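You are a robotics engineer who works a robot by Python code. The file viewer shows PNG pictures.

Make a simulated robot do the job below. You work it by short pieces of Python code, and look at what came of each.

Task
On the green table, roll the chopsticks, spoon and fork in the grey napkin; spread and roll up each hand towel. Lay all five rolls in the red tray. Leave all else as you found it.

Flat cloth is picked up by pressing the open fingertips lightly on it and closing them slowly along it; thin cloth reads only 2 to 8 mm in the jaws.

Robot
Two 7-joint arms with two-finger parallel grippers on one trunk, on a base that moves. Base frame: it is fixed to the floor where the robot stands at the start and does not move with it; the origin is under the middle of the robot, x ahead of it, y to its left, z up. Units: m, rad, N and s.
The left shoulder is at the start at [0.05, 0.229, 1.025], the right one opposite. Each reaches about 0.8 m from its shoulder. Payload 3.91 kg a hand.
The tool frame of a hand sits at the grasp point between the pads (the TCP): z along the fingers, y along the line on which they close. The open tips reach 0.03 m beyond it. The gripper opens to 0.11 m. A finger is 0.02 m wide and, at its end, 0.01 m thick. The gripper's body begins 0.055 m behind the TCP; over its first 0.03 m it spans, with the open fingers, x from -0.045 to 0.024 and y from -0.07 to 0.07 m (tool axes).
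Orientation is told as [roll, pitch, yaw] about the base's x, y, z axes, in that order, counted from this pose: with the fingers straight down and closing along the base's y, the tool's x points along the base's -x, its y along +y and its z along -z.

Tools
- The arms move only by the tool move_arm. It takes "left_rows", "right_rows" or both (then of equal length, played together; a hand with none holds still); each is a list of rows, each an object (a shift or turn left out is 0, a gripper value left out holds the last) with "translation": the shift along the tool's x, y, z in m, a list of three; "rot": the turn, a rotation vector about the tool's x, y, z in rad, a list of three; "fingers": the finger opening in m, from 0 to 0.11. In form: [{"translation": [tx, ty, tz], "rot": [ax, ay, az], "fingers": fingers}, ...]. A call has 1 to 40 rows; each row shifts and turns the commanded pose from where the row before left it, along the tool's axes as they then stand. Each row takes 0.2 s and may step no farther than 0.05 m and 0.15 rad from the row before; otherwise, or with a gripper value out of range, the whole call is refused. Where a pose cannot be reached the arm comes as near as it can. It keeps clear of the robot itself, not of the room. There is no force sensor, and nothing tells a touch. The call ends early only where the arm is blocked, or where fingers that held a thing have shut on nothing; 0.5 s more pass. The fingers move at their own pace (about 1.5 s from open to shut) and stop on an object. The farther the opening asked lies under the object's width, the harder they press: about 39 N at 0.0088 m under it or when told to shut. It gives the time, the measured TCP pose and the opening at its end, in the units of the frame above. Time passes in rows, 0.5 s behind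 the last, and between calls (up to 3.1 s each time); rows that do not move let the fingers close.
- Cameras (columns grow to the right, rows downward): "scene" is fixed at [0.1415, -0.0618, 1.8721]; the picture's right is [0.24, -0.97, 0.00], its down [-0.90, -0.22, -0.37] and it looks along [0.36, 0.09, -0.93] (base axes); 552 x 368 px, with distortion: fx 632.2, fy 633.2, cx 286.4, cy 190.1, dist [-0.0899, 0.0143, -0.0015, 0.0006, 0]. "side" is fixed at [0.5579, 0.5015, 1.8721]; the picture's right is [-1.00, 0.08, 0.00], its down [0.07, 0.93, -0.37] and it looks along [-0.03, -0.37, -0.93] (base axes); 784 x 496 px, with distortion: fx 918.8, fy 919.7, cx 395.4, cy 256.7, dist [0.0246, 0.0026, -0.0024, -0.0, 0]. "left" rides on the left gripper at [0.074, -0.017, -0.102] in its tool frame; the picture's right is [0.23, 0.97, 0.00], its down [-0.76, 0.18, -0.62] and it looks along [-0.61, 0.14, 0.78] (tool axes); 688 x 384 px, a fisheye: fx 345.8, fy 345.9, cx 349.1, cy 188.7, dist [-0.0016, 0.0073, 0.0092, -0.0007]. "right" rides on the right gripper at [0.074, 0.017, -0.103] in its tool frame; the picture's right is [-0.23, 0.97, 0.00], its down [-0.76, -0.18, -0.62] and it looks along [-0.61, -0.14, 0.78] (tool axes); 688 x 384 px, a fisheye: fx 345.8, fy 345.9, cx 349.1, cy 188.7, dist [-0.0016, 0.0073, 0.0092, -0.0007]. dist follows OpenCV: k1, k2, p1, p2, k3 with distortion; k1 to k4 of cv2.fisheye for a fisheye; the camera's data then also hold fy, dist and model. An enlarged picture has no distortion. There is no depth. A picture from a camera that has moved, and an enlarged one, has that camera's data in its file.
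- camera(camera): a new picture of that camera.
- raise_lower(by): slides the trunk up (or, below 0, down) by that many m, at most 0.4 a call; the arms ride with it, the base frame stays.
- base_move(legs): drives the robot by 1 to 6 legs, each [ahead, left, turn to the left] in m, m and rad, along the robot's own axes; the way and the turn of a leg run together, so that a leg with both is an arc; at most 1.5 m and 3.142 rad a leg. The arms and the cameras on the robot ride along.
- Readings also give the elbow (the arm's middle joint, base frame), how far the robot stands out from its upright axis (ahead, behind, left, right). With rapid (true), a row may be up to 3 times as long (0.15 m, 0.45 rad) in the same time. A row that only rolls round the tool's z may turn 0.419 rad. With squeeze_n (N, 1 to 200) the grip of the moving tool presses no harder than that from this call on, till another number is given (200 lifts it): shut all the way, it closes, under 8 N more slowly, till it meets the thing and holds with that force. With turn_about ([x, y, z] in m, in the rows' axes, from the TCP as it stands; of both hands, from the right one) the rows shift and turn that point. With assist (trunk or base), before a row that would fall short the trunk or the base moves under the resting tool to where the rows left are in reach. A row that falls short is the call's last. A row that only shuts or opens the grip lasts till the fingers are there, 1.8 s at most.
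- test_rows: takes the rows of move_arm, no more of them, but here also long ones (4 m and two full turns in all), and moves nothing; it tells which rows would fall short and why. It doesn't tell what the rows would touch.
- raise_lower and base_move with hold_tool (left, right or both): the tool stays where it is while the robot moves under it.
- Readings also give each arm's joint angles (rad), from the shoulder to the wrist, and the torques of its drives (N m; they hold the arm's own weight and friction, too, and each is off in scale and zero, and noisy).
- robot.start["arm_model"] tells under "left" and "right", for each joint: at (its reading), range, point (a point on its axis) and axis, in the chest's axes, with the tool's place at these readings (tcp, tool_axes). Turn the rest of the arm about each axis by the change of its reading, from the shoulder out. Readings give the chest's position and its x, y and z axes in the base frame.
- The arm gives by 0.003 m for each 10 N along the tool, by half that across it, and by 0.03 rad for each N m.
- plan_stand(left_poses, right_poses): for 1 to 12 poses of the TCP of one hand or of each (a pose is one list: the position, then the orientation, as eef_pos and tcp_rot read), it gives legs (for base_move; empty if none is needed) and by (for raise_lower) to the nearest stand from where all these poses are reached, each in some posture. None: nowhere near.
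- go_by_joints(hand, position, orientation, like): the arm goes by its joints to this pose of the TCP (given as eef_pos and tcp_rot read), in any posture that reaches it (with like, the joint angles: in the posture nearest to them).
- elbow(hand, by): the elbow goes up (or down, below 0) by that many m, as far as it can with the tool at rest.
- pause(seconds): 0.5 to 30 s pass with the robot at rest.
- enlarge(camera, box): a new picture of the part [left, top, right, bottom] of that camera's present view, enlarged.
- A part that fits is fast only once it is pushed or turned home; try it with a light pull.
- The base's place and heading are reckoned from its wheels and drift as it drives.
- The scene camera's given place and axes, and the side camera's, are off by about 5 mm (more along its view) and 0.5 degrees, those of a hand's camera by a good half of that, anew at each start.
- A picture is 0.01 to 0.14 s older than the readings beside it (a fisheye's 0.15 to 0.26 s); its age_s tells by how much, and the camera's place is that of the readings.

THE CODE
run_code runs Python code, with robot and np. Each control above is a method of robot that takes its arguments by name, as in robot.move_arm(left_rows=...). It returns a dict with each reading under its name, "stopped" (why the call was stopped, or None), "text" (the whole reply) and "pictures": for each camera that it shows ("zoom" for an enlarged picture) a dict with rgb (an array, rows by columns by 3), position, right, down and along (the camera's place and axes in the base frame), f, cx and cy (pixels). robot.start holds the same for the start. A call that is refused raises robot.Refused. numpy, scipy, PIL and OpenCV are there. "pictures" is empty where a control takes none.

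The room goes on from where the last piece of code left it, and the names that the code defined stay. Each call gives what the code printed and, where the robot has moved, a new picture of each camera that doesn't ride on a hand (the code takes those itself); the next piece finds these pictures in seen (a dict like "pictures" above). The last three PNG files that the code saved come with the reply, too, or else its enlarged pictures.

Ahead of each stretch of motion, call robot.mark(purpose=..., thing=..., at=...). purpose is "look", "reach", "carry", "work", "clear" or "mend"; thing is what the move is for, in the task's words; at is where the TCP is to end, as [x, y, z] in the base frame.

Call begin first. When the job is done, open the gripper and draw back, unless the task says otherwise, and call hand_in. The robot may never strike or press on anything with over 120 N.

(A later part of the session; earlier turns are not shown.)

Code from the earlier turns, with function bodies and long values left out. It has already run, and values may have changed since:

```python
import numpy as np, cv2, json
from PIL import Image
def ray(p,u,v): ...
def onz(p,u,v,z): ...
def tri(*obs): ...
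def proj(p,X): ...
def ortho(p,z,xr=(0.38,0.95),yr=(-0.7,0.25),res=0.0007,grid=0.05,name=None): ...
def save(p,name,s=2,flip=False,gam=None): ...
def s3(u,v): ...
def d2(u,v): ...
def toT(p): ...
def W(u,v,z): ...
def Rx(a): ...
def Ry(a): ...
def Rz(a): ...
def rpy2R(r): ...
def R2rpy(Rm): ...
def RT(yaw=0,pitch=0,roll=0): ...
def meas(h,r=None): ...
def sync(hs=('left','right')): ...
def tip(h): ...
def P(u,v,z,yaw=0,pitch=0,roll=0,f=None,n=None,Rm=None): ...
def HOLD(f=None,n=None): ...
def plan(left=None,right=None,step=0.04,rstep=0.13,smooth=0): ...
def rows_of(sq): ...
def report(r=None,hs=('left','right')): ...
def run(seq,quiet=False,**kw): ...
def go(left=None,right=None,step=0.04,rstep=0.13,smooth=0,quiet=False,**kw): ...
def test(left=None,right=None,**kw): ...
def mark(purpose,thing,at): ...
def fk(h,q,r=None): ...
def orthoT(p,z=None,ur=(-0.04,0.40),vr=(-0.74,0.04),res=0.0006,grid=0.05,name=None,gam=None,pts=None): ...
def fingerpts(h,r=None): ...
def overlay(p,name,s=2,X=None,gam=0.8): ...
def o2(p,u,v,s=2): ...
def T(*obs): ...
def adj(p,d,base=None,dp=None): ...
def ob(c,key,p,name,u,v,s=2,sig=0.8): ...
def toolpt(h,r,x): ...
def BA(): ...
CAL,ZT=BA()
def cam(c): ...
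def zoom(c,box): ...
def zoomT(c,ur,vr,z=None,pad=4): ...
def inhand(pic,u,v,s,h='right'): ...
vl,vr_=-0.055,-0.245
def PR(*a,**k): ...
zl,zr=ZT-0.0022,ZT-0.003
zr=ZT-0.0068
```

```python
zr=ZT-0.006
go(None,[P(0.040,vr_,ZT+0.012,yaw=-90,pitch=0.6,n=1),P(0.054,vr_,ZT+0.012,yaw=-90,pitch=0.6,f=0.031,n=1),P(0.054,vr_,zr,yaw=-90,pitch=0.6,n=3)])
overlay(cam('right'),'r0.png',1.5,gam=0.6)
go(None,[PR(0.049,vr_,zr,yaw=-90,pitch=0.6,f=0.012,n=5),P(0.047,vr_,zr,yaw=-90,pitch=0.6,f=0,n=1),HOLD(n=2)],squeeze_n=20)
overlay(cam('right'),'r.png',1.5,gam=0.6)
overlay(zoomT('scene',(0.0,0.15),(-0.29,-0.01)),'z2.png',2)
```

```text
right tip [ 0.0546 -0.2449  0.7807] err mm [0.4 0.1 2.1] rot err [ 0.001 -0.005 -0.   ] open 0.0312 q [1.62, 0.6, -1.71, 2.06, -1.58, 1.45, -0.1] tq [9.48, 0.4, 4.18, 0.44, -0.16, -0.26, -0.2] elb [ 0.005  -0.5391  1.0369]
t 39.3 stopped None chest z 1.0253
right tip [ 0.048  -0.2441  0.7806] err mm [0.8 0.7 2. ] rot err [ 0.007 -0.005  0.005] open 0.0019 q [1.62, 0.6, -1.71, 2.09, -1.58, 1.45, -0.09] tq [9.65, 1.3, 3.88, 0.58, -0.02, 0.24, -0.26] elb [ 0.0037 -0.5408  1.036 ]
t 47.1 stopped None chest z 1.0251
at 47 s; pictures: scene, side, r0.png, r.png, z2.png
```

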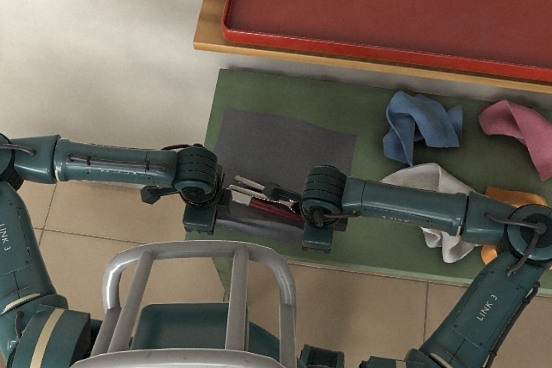

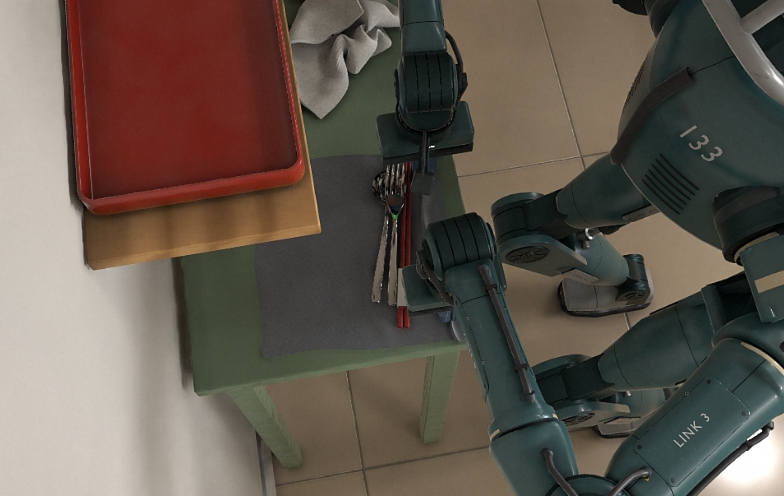

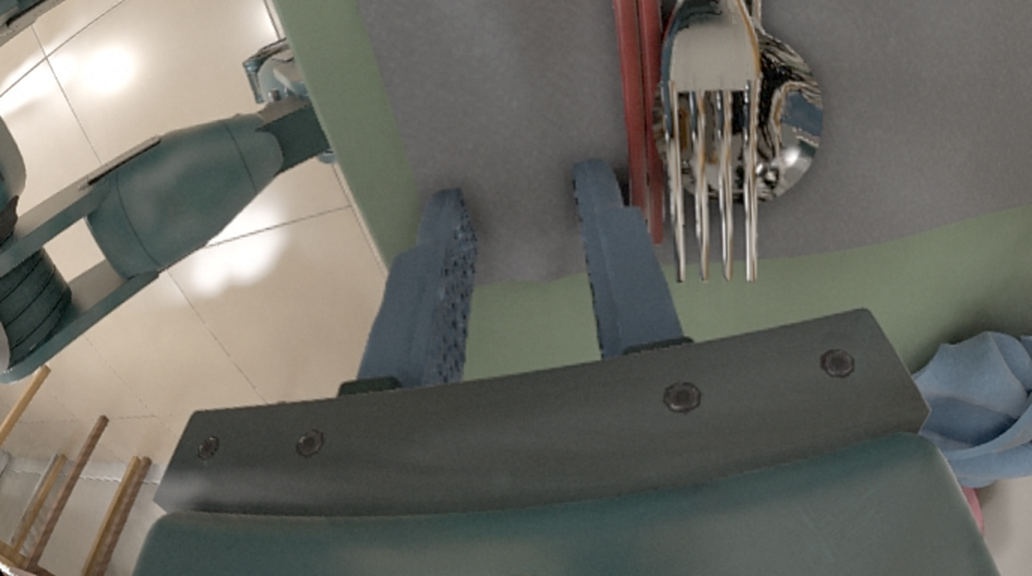

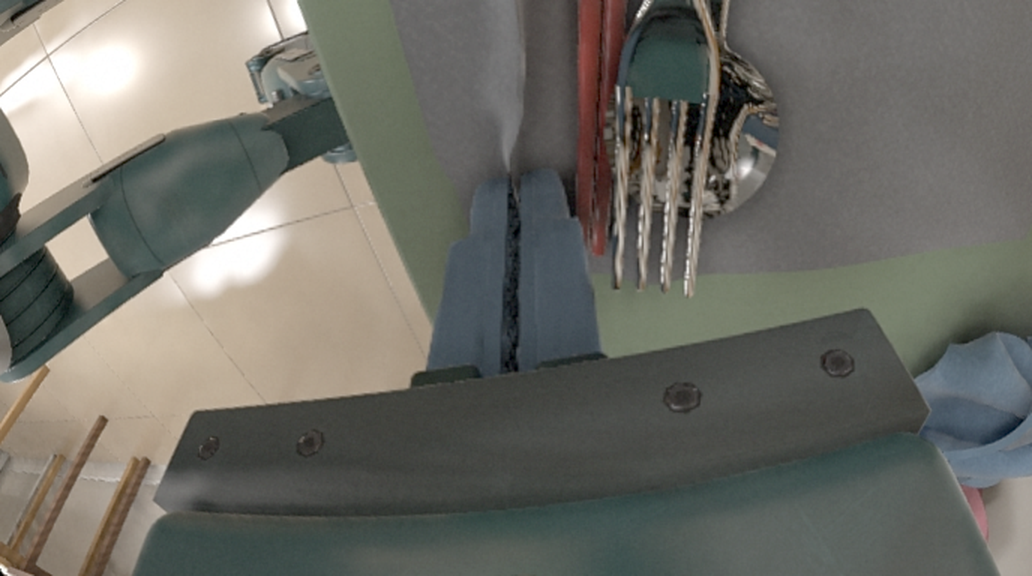

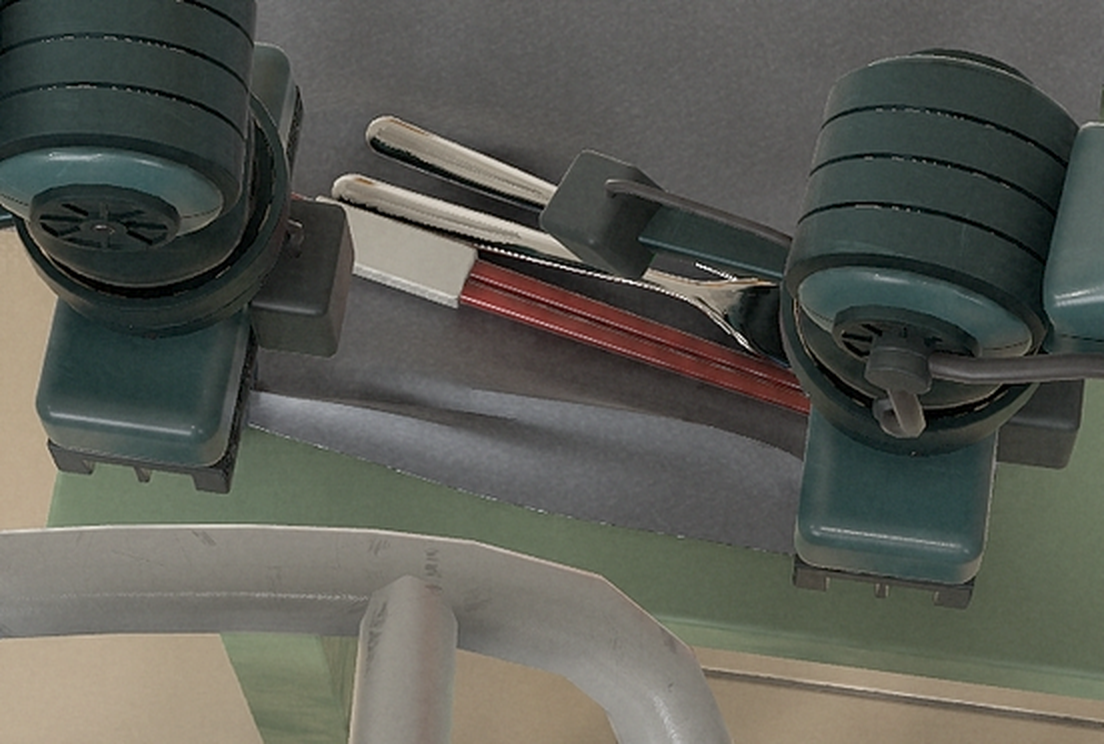

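```python
go(None,[PR(0.056,vr_,zr,yaw=-90,pitch=0.6,f=0.031,n=4),HOLD(n=1),P(0.054,vr_,ZT+0.008,yaw=-90,pitch=0.6,n=1),P(0.040,vr_,ZT+0.006,yaw=-90,pitch=0.6,f=0.027,n=2)])
pr=cam('right');overlay(pr,'r.png',1.5,gam=0.6)
s=zoomT('scene',(0.0,0.30),(-0.30,0.0))
Image.fromarray(np.hstack([orthoT(q,0.783,ur=(0,0.3),vr=(-0.3,0),res=0.0004,grid=0.02,gam=0.7) for q in (s,pr)])).save('o1.png')
```

```text
right tip [ 0.0401 -0.2448  0.7912] err mm [0.  0.2 0.6] rot err [ 0.    -0.001  0.002] open 0.0264 q [1.66, 0.6, -1.71, 2.12, -1.55, 1.46, -0.06] tq [11.1, 0.0, 5.87, 0.45, -0.06, -0.02, -0.2] elb [ 0.0036 -0.5416  1.0451]
t 49.1 stopped None chest z 1.0251
at 49 s; pictures: scene, side, r.png, o1.png
```

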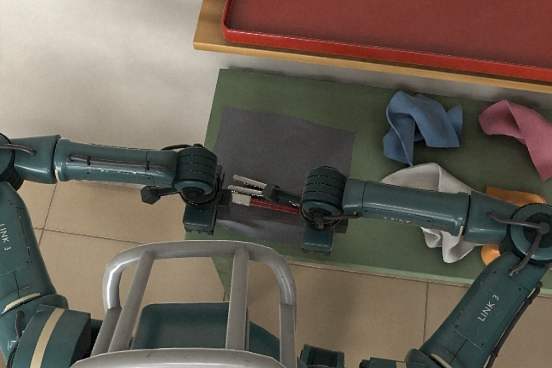

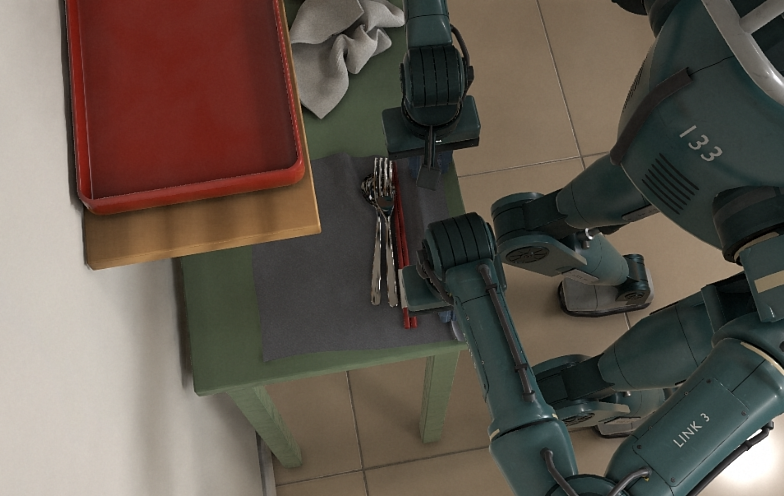

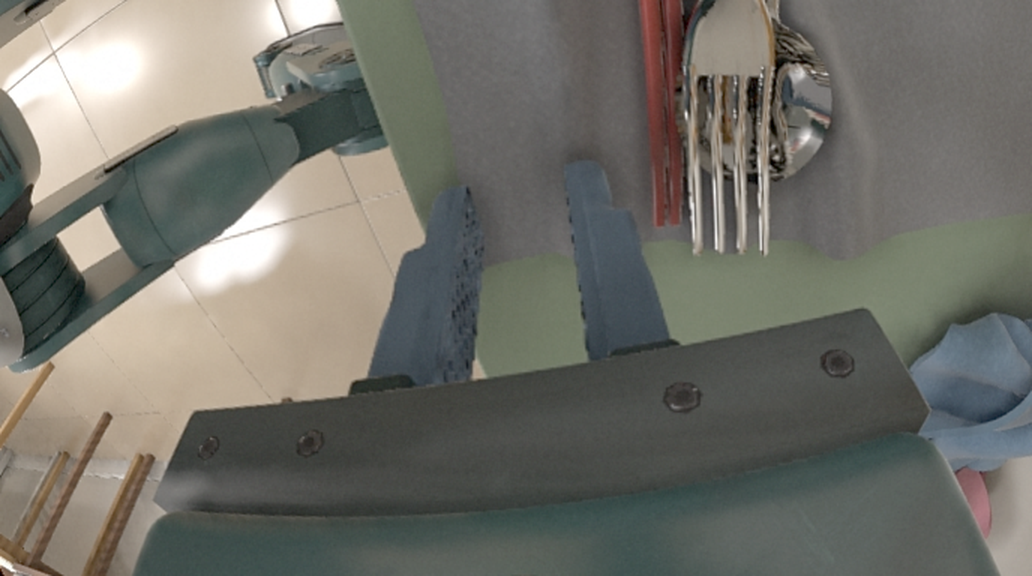

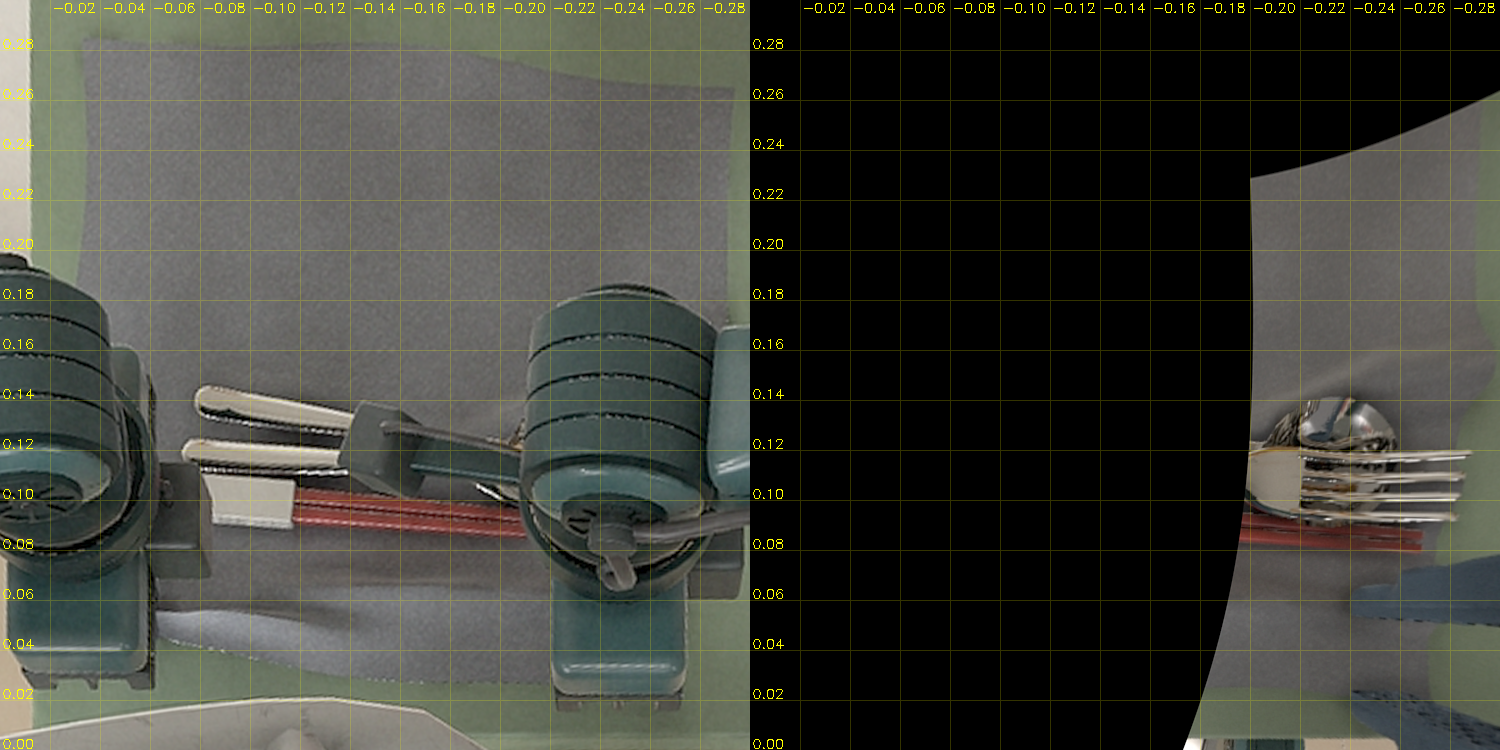

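```python
go(None,[P(0.0425,vr_,zr,yaw=-90,pitch=0.6,n=2),HOLD(n=1),PR(0.0445,vr_,zr,yaw=-90,pitch=0.6,f=0.012,n=5),P(0.0455,vr_,zr,yaw=-90,pitch=0.6,f=0,n=1),HOLD(n=2)],squeeze_n=20)
overlay(cam('right'),'r.png',1.5,gam=0.6)
overlay(zoomT('scene',(0.0,0.15),(-0.29,-0.01)),'z2.png',2)
```

```text
right tip [ 0.0462 -0.2447  0.7808] err mm [0.7 0.4 2.2] rot err [-0.003 -0.002 -0.002] open 0.0017 q [1.63, 0.6, -1.72, 2.09, -1.57, 1.45, -0.08] tq [10.26, 0.54, 4.61, 0.28, -0.22, -0.22, -0.3] elb [ 0.0049 -0.5389  1.039 ]
t 52.3 stopped None chest z 1.0251
at 52 s; pictures: scene, side, r.png, z2.png
```

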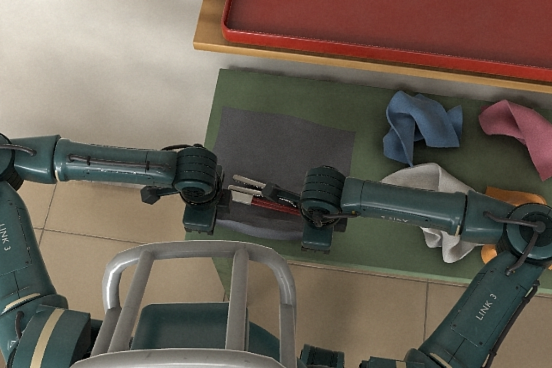

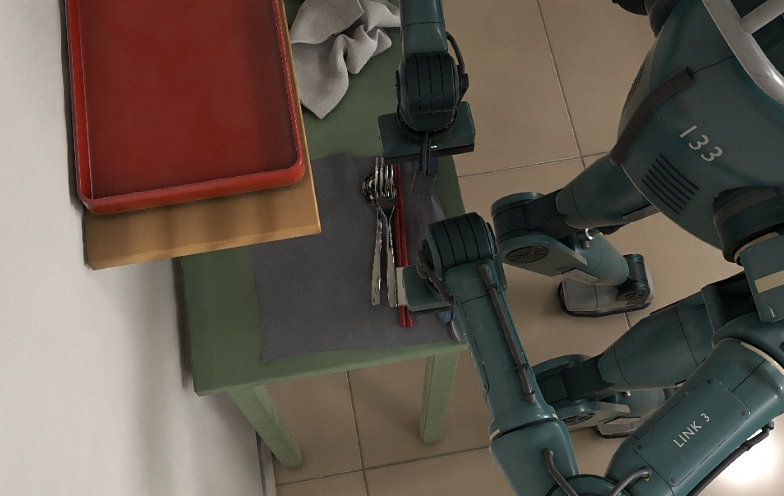

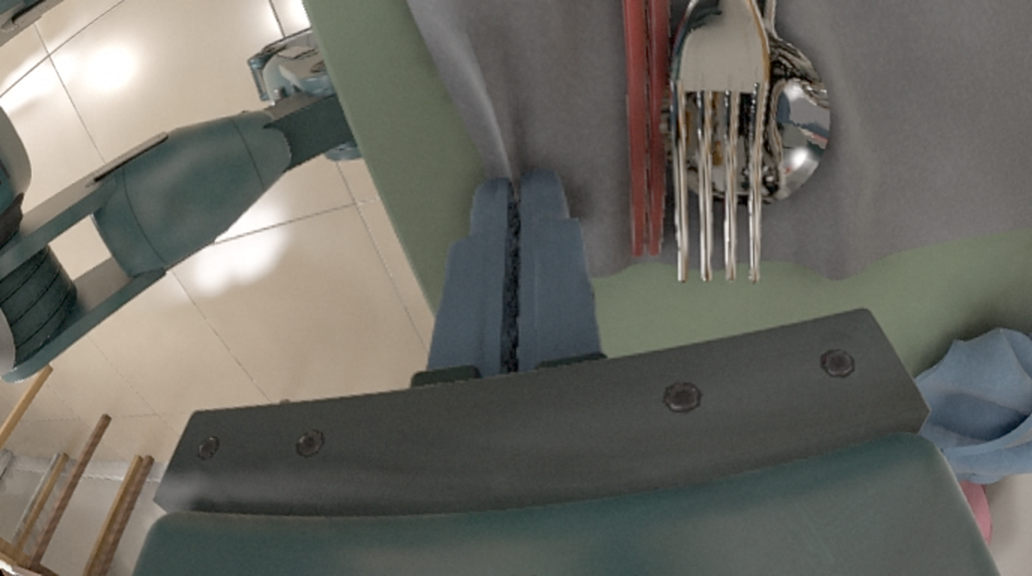

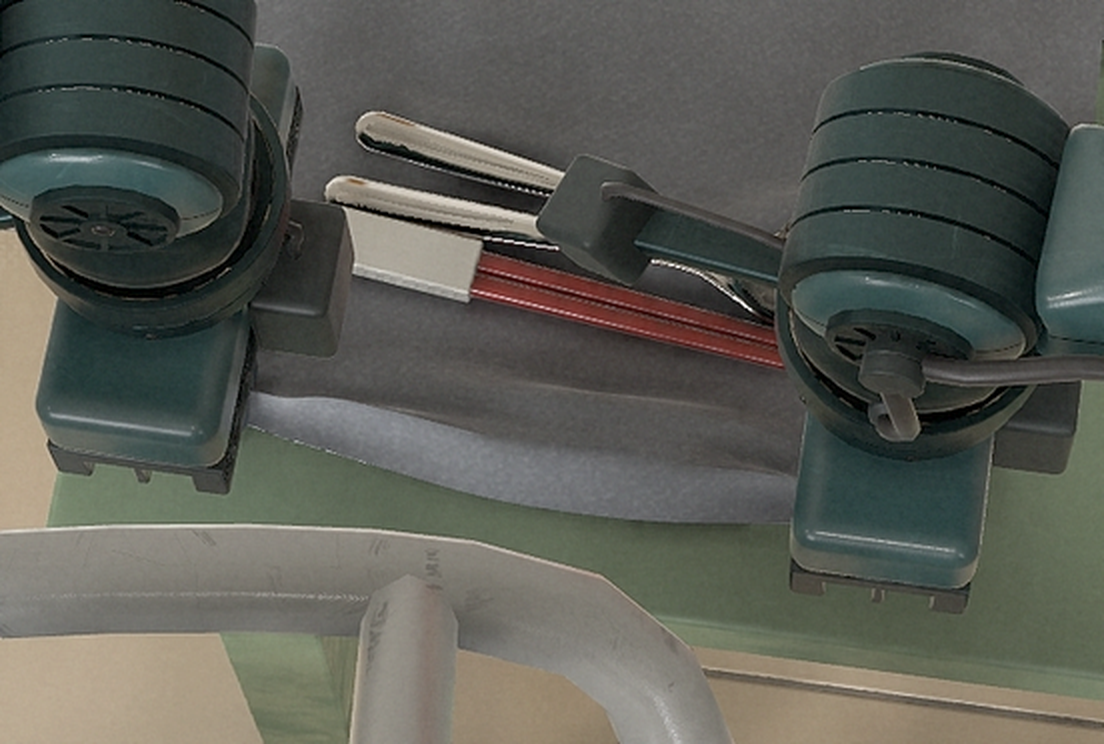

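```python
ZL,ZR=0.7830,0.7808   # table height as each hand reads it
Lw=[P(0.054,vl+0.001,ZL+0.02,yaw=-90,pitch=5,n=2),P(0.078,vl+0.002,ZL+0.038,yaw=-90,pitch=18,n=2),P(0.108,vl+0.002,ZL+0.038,yaw=-90,pitch=30,n=2),P(0.128,vl+0.002,ZL+0.026,yaw=-90,pitch=38,n=2)]
Rw=[P(0.050,vr_-0.002,ZR+0.02,yaw=-90,pitch=5,n=2),P(0.068,vr_-0.004,ZR+0.037,yaw=-90,pitch=18,n=2),P(0.092,vr_-0.004,ZR+0.042,yaw=-90,pitch=30,n=2),P(0.112,vr_-0.004,ZR+0.040,yaw=-90,pitch=38,n=2)]
test(Lw,Rw)
mark('work','grey napkin',Lw[-1])
go(Lw,Rw)
overlay(cam('left'),'l.png',1.5,gam=0.6);overlay(cam('right'),'r.png',1.5,gam=0.6)
overlay(zoomT('scene',(0.02,0.2),(-0.29,-0.01)),'z2.png',2)
```

```text
8 rows: every row is in reach
left tip [ 0.1284 -0.0546  0.8107] err mm [ 0.6 -1.2  1.6] rot err [-0.014  0.003  0.006] open 0.0019 q [1.55, 0.29, -1.69, 1.08, 2.11, -1.91, -0.72] tq [16.52, 1.43, 4.25, -1.16, -0.24, -1.03, -0.03] elb [0.04   0.1458 1.0181]
right tip [ 0.1126 -0.2474  0.8225] err mm [0.5 1.4 1.8] rot err [ 0.009 -0.    -0.002] open 0.0019 q [1.58, 0.33, -1.69, 1.19, -1.0, 1.89, -0.66] tq [14.84, 2.51, 4.44, -0.13, -0.11, 1.12, -0.34] elb [ 0.0374 -0.4615  1.0259]
t 54.5 stopped None chest z 1.0267
at 55 s; pictures: scene, side, l.png, r.png, z2.png
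```

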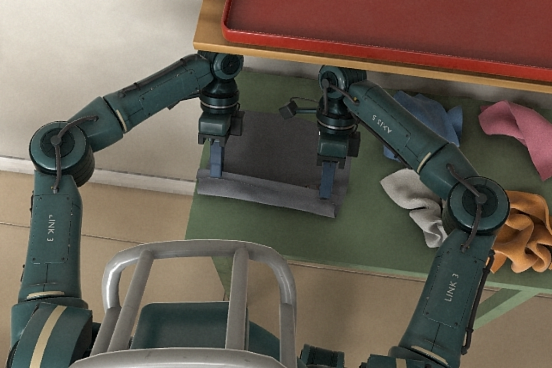

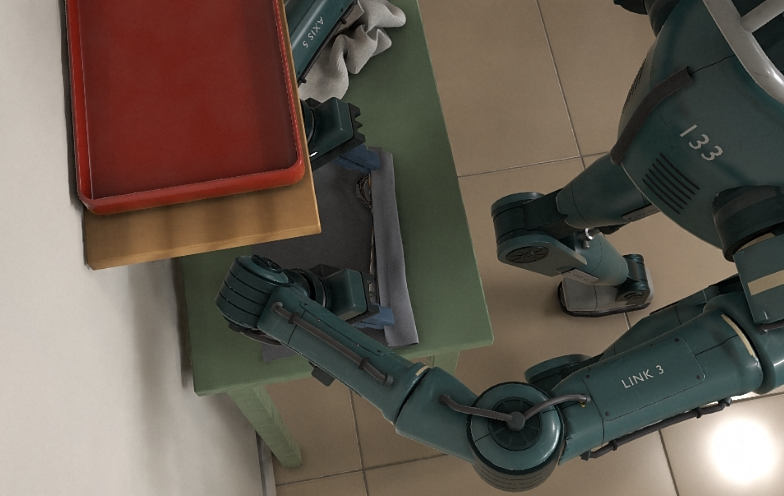

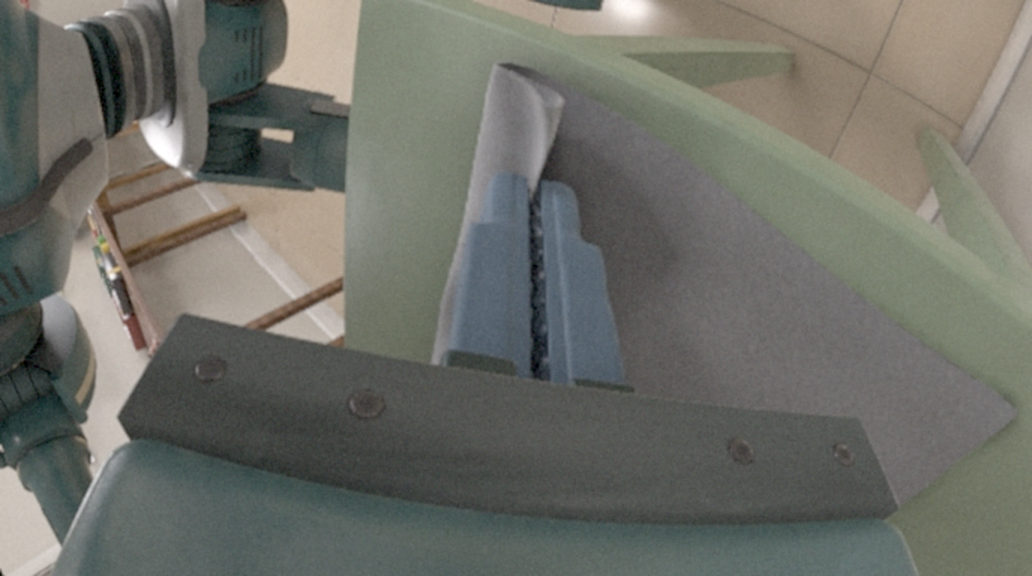

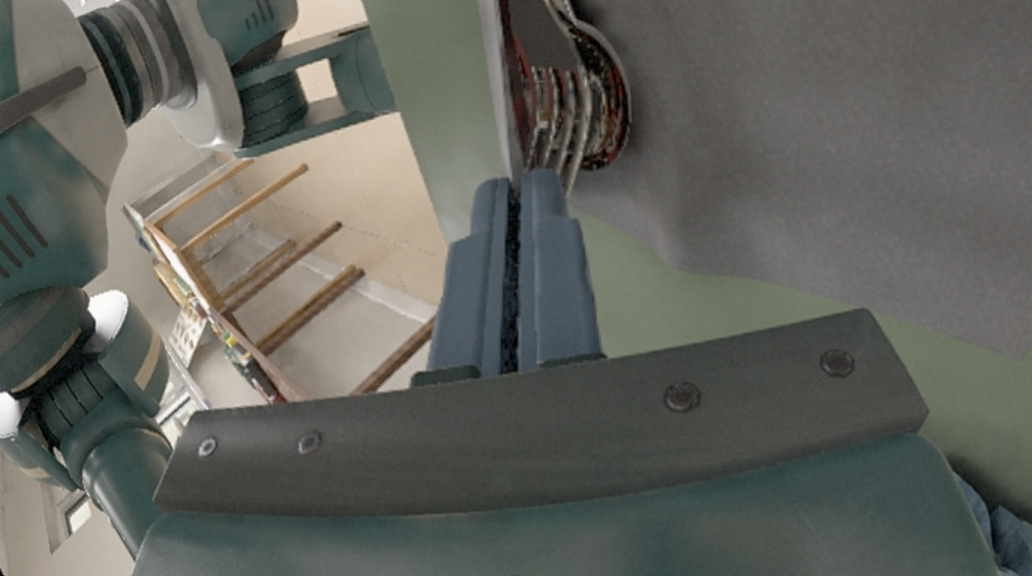

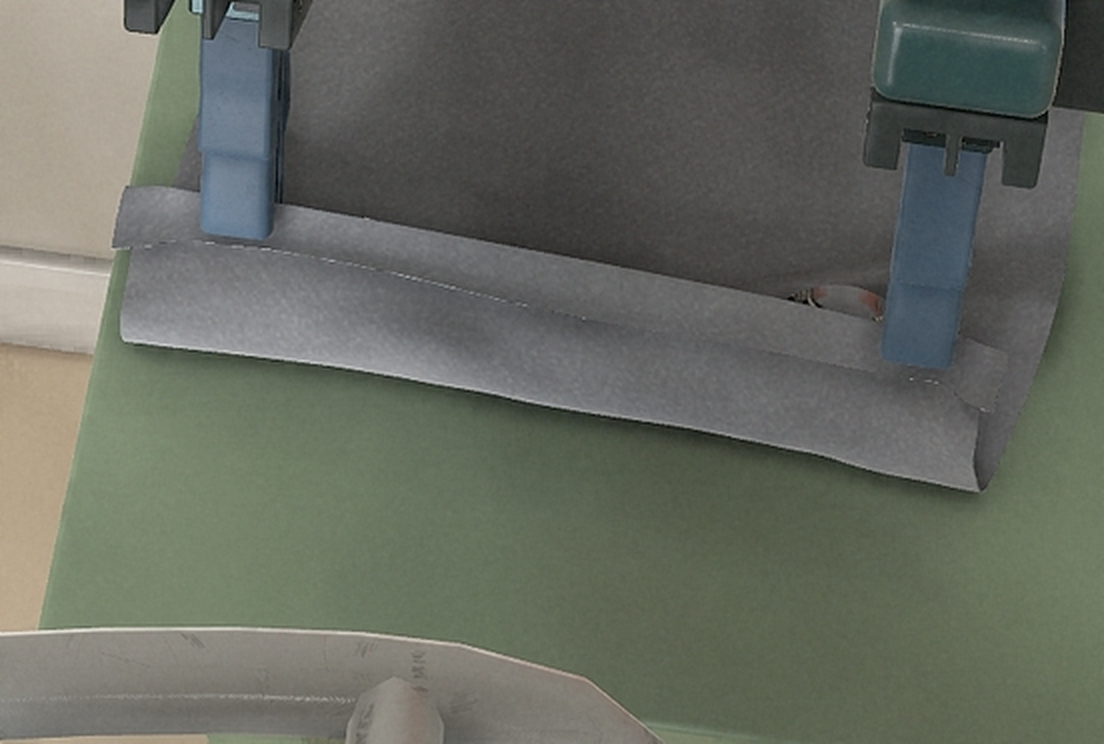

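```python
Lw=[P(0.142,vl-0.001,ZL+0.019,yaw=-90,pitch=38,n=3),HOLD(f=0.02,n=2),P(0.152,vl-0.001,ZL+0.028,yaw=-90,pitch=36,f=0.03,n=2),P(0.172,vl-0.001,ZL+0.04,yaw=-90,pitch=25,n=2)]
Rw=[P(0.128,vr_-0.003,ZR+0.034,yaw=-90,pitch=38,n=3),HOLD(f=0.02,n=2),P(0.142,vr_-0.003,ZR+0.039,yaw=-90,pitch=36,f=0.03,n=2),P(0.165,vr_-0.003,ZR+0.047,yaw=-90,pitch=25,n=2)]
test(Lw,Rw)
go(Lw[:1],Rw[:1])
overlay(zoomT('scene',(0.02,0.2),(-0.29,-0.01)),'z1.png',2)
mark('clear','grey napkin',Lw[-1])
go(Lw[1:],Rw[1:])
overlay(cam('right'),'r.png',1.5,gam=0.6)
overlay(zoomT('scene',(0.02,0.2),(-0.29,-0.01)),'z2.png',2)
```

```text
9 rows: every row is in reach
left tip [ 0.1417 -0.0571  0.8021] err mm [-0.3 -1.2  0.1] rot err [ 0.002 -0.    -0.001] open 0.0019 q [1.54, 0.23, -1.72, 0.97, 2.09, -1.92, -0.79] tq [17.59, 1.29, 4.5, -0.62, -0.06, -0.68, 0.01] elb [0.0433 0.1274 1.017 ]
right tip [ 0.1283 -0.2478  0.8152] err mm [0.2 0.2 0.5] rot err [ 0.003 -0.003 -0.   ] open 0.0019 q [1.58, 0.28, -1.74, 1.08, -1.0, 1.89, -0.73] tq [15.4, 0.9, 4.55, -0.53, 0.05, 0.65, -0.31] elb [ 0.0406 -0.4478  1.0288]
t 55.5 stopped None chest z 1.0288
left tip [ 0.1713 -0.0563  0.8222] err mm [-0.7 -0.2 -0.8] rot err [-0.004  0.     0.001] open 0.0298 q [1.63, 0.28, -1.7, 1.09, 1.99, -1.8, -0.75] tq [16.66, 0.51, 5.57, -0.55, 0.16, -0.28, 0.02] elb [0.0397 0.144  1.041 ]
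right tip [ 0.1657 -0.2484  0.8275] err mm [ 0.7 -0.4 -0.3] rot err [ 0.    -0.002 -0.001] open 0.0298 q [1.68, 0.29, -1.76, 1.12, -1.09, 1.77, -0.74] tq [15.84, 0.98, 5.61, -0.25, 0.2, 0.13, -0.26] elb [ 0.0383 -0.4516  1.054 ]
t 58.2 stopped None chest z 1.0256
at 58 s; pictures: scene, side, z1.png, r.png, z2.png
```

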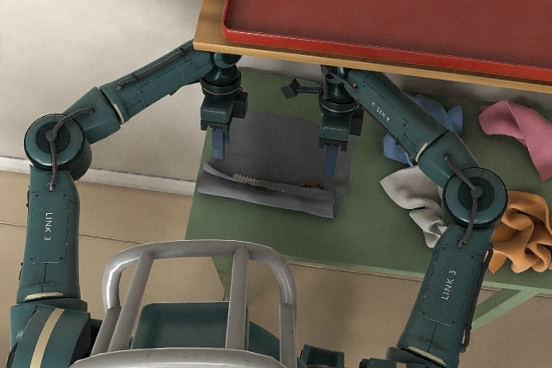

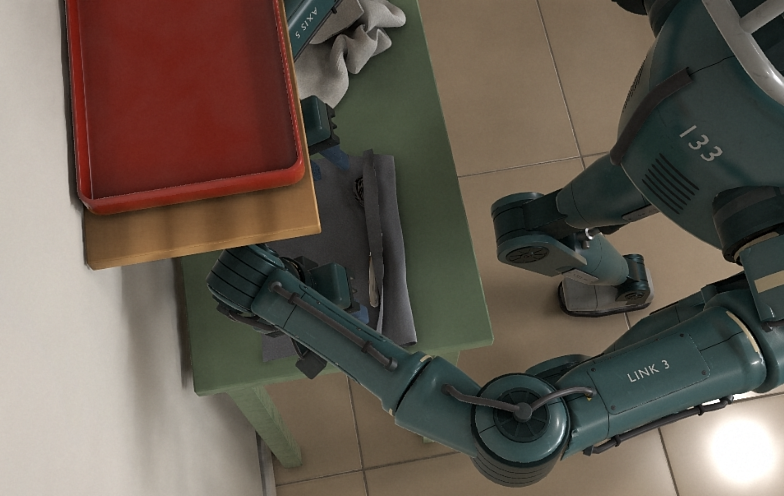

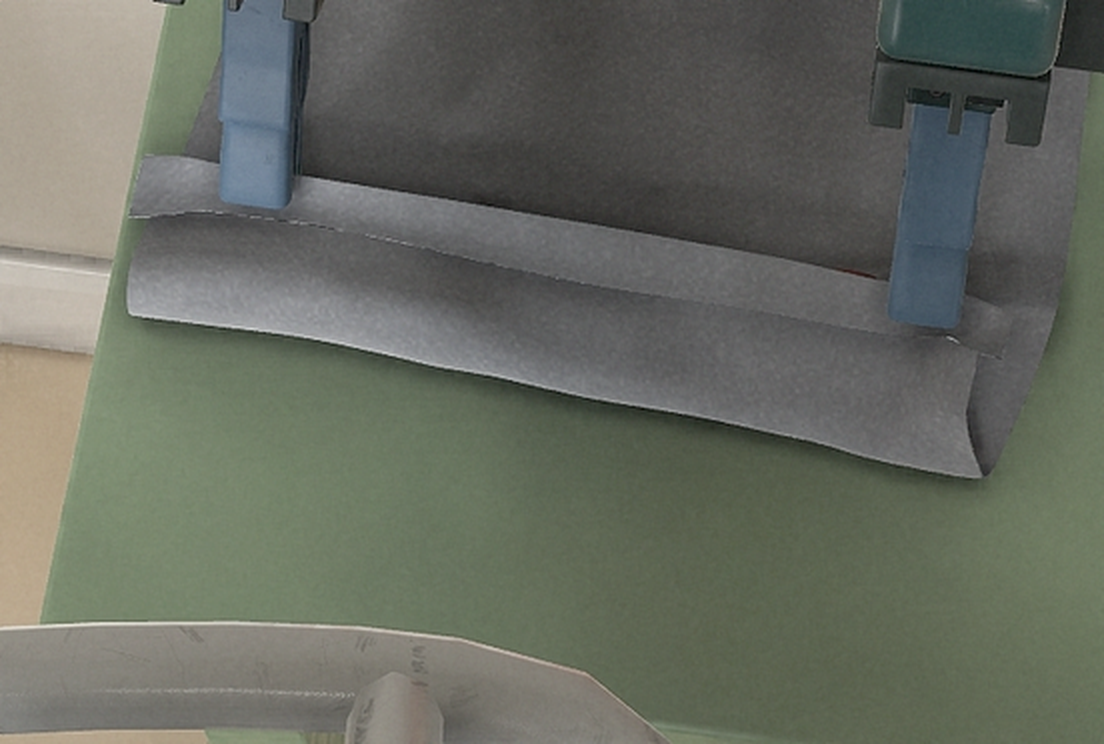

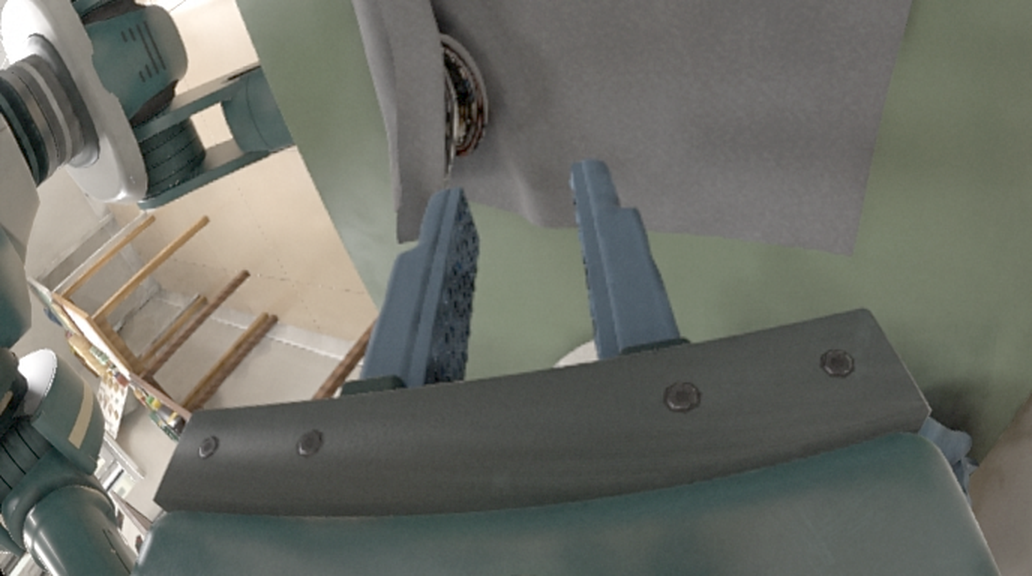

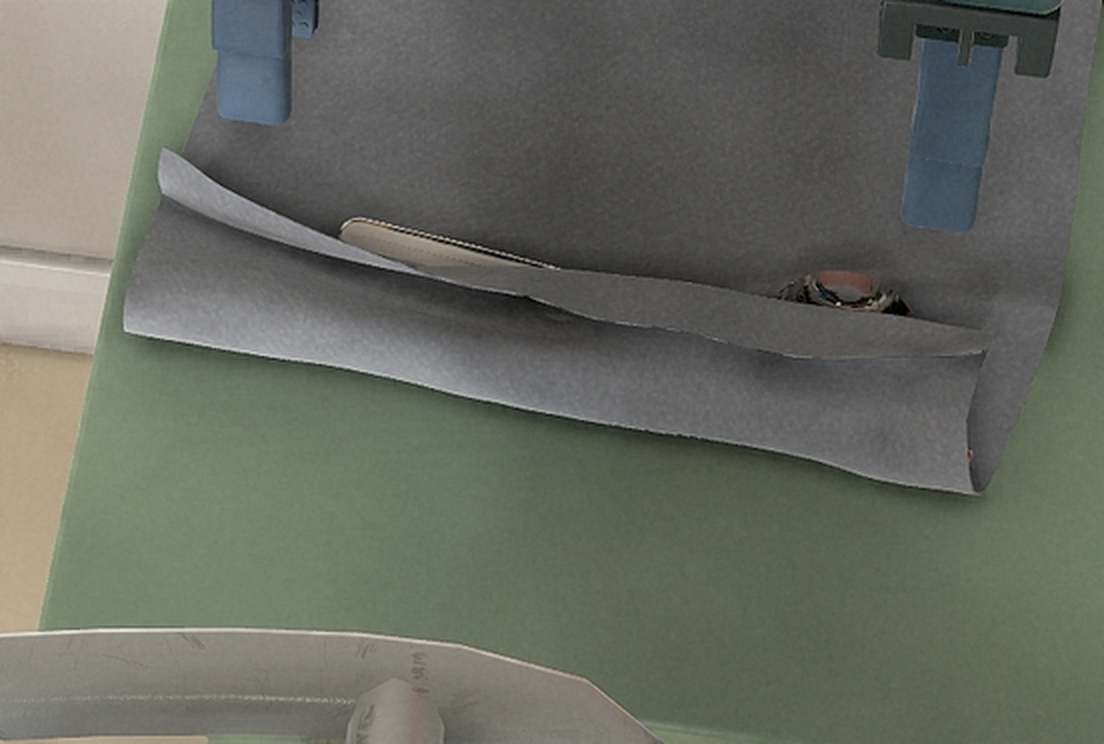

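```python
pl=cam('left');overlay(pl,'l.png',1.5,gam=0.6)
d=zoomT('side',(0.04,0.2),(-0.29,-0.01));overlay(d,'z1.png',1.5,gam=0.7)
s=zoomT('scene',(0.02,0.2),(-0.29,-0.01))
Image.fromarray(np.vstack([orthoT(q,0.795,ur=(0.05,0.2),vr=(-0.3,0),res=0.0003,grid=0.02,gam=0.7) for q in (s,d)])).save('o1.png')
```

```text
at 58 s; pictures: l.png, z1.png, o1.png
```

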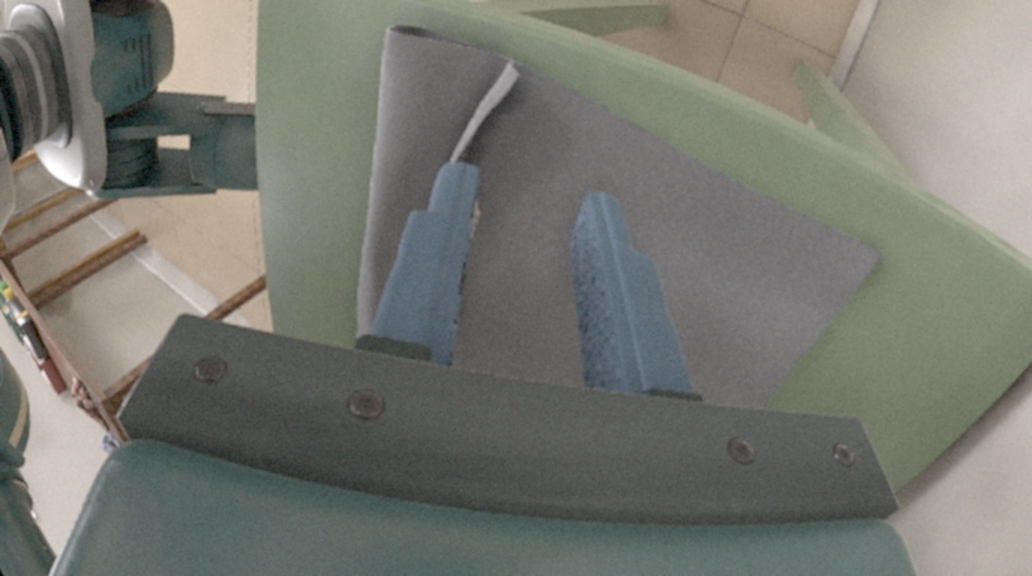

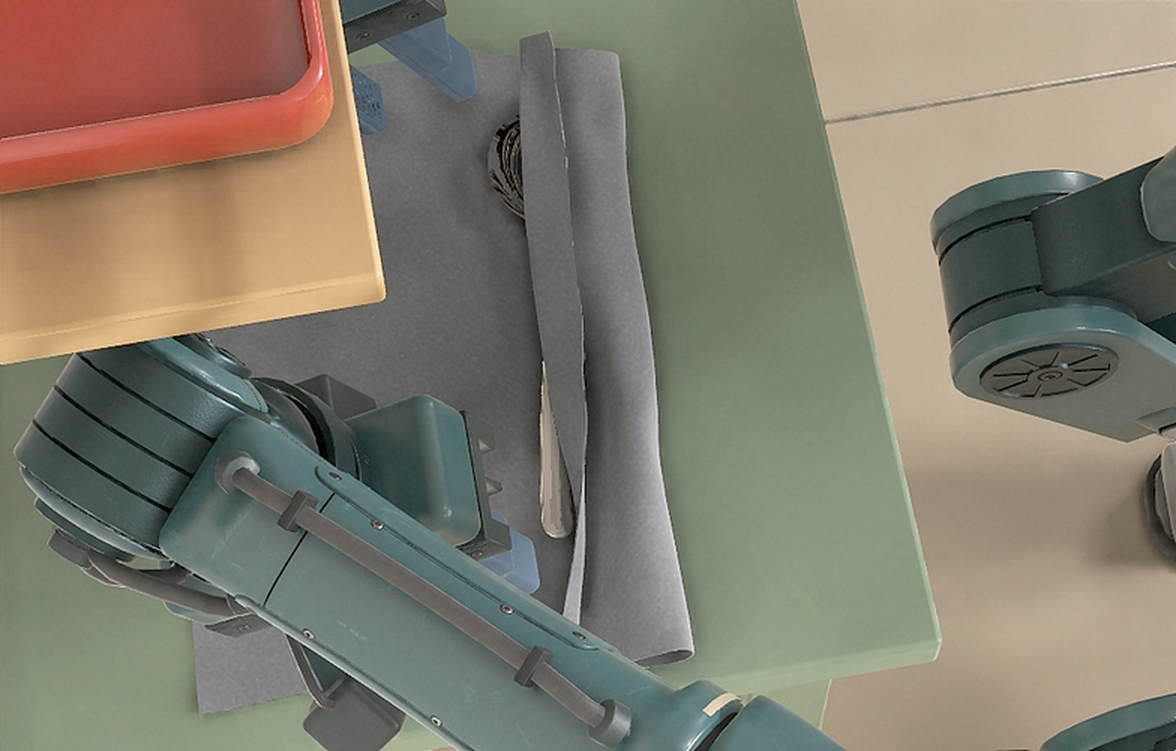

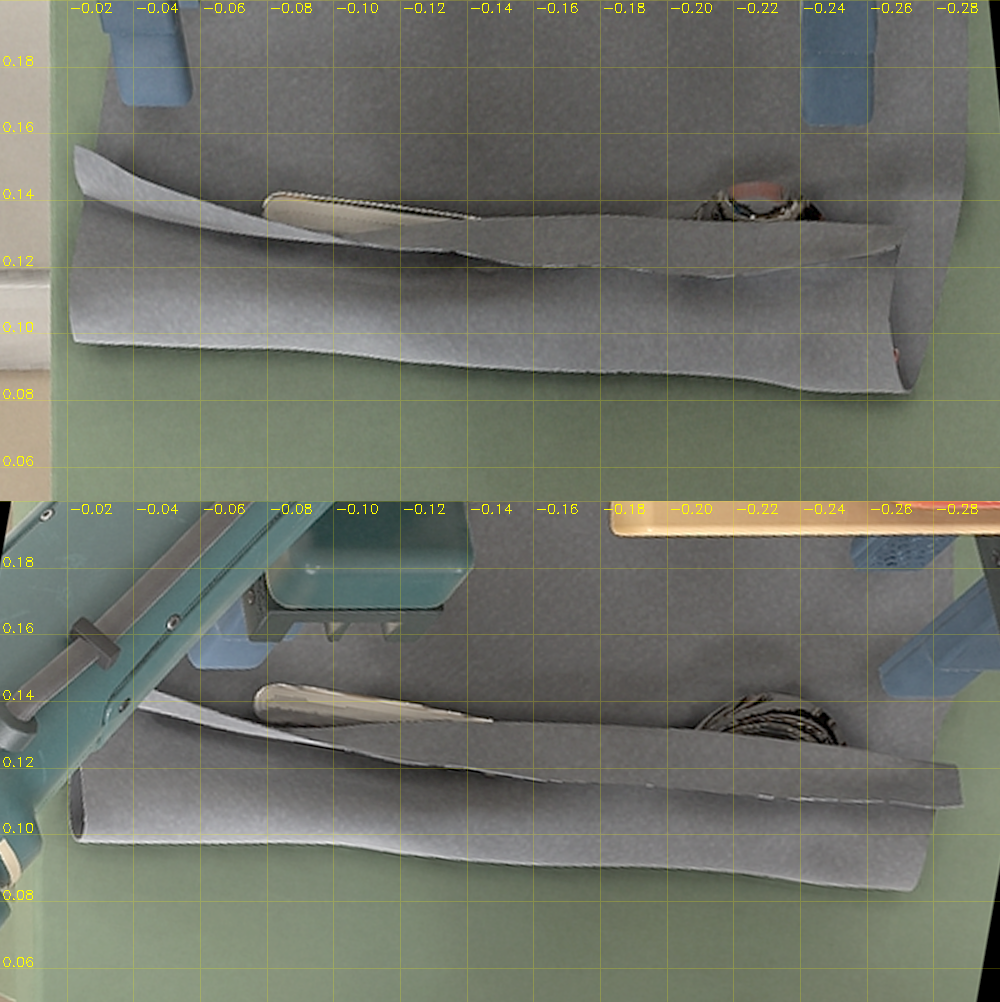

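```python
vl,vr_=-0.072,-0.228
Lw=[P(0.136,vl,ZL+0.042,yaw=-90,pitch=10,f=0.022,n=3),P(0.133,vl,ZL+0.016,yaw=-90,pitch=6,n=3)]
Rw=[P(0.125,vr_,ZR+0.058,yaw=-90,pitch=10,f=0.034,n=3),P(0.113,vr_,ZR+0.034,yaw=-90,pitch=6,n=3)]
test(Lw,Rw)
mark('reach','grey napkin',Lw[-1])
go(Lw,Rw)
overlay(cam('left'),'l.png',1.5,gam=0.6);overlay(cam('right'),'r.png',1.5,gam=0.6)
overlay(zoomT('scene',(0.02,0.2),(-0.29,-0.01)),'z2.png',2)
```

```text
6 rows: every row is in reach
left tip [ 0.1323 -0.0723  0.7986] err mm [-0.7 -0.4 -0.4] rot err [0.003 0.001 0.003] open 0.0217 q [1.68, 0.45, -1.74, 1.65, 1.76, -1.48, -0.4] tq [14.71, -0.49, 6.51, -0.9, 0.11, -0.21, -0.08] elb [0.0234 0.1946 1.0539]
right tip [ 0.1131 -0.2281  0.8142] err mm [ 0.2 -0.1 -0.6] rot err [-0.002  0.003  0.001] open 0.0338 q [1.76, 0.46, -1.78, 1.72, -1.32, 1.46, -0.35] tq [13.14, 0.7, 6.32, -0.65, 0.09, 0.04, -0.26] elb [ 0.0198 -0.5008  1.0751]
t 60.0 stopped None chest z 1.0251
at 60 s; pictures: scene, side, l.png, r.png, z2.png
```

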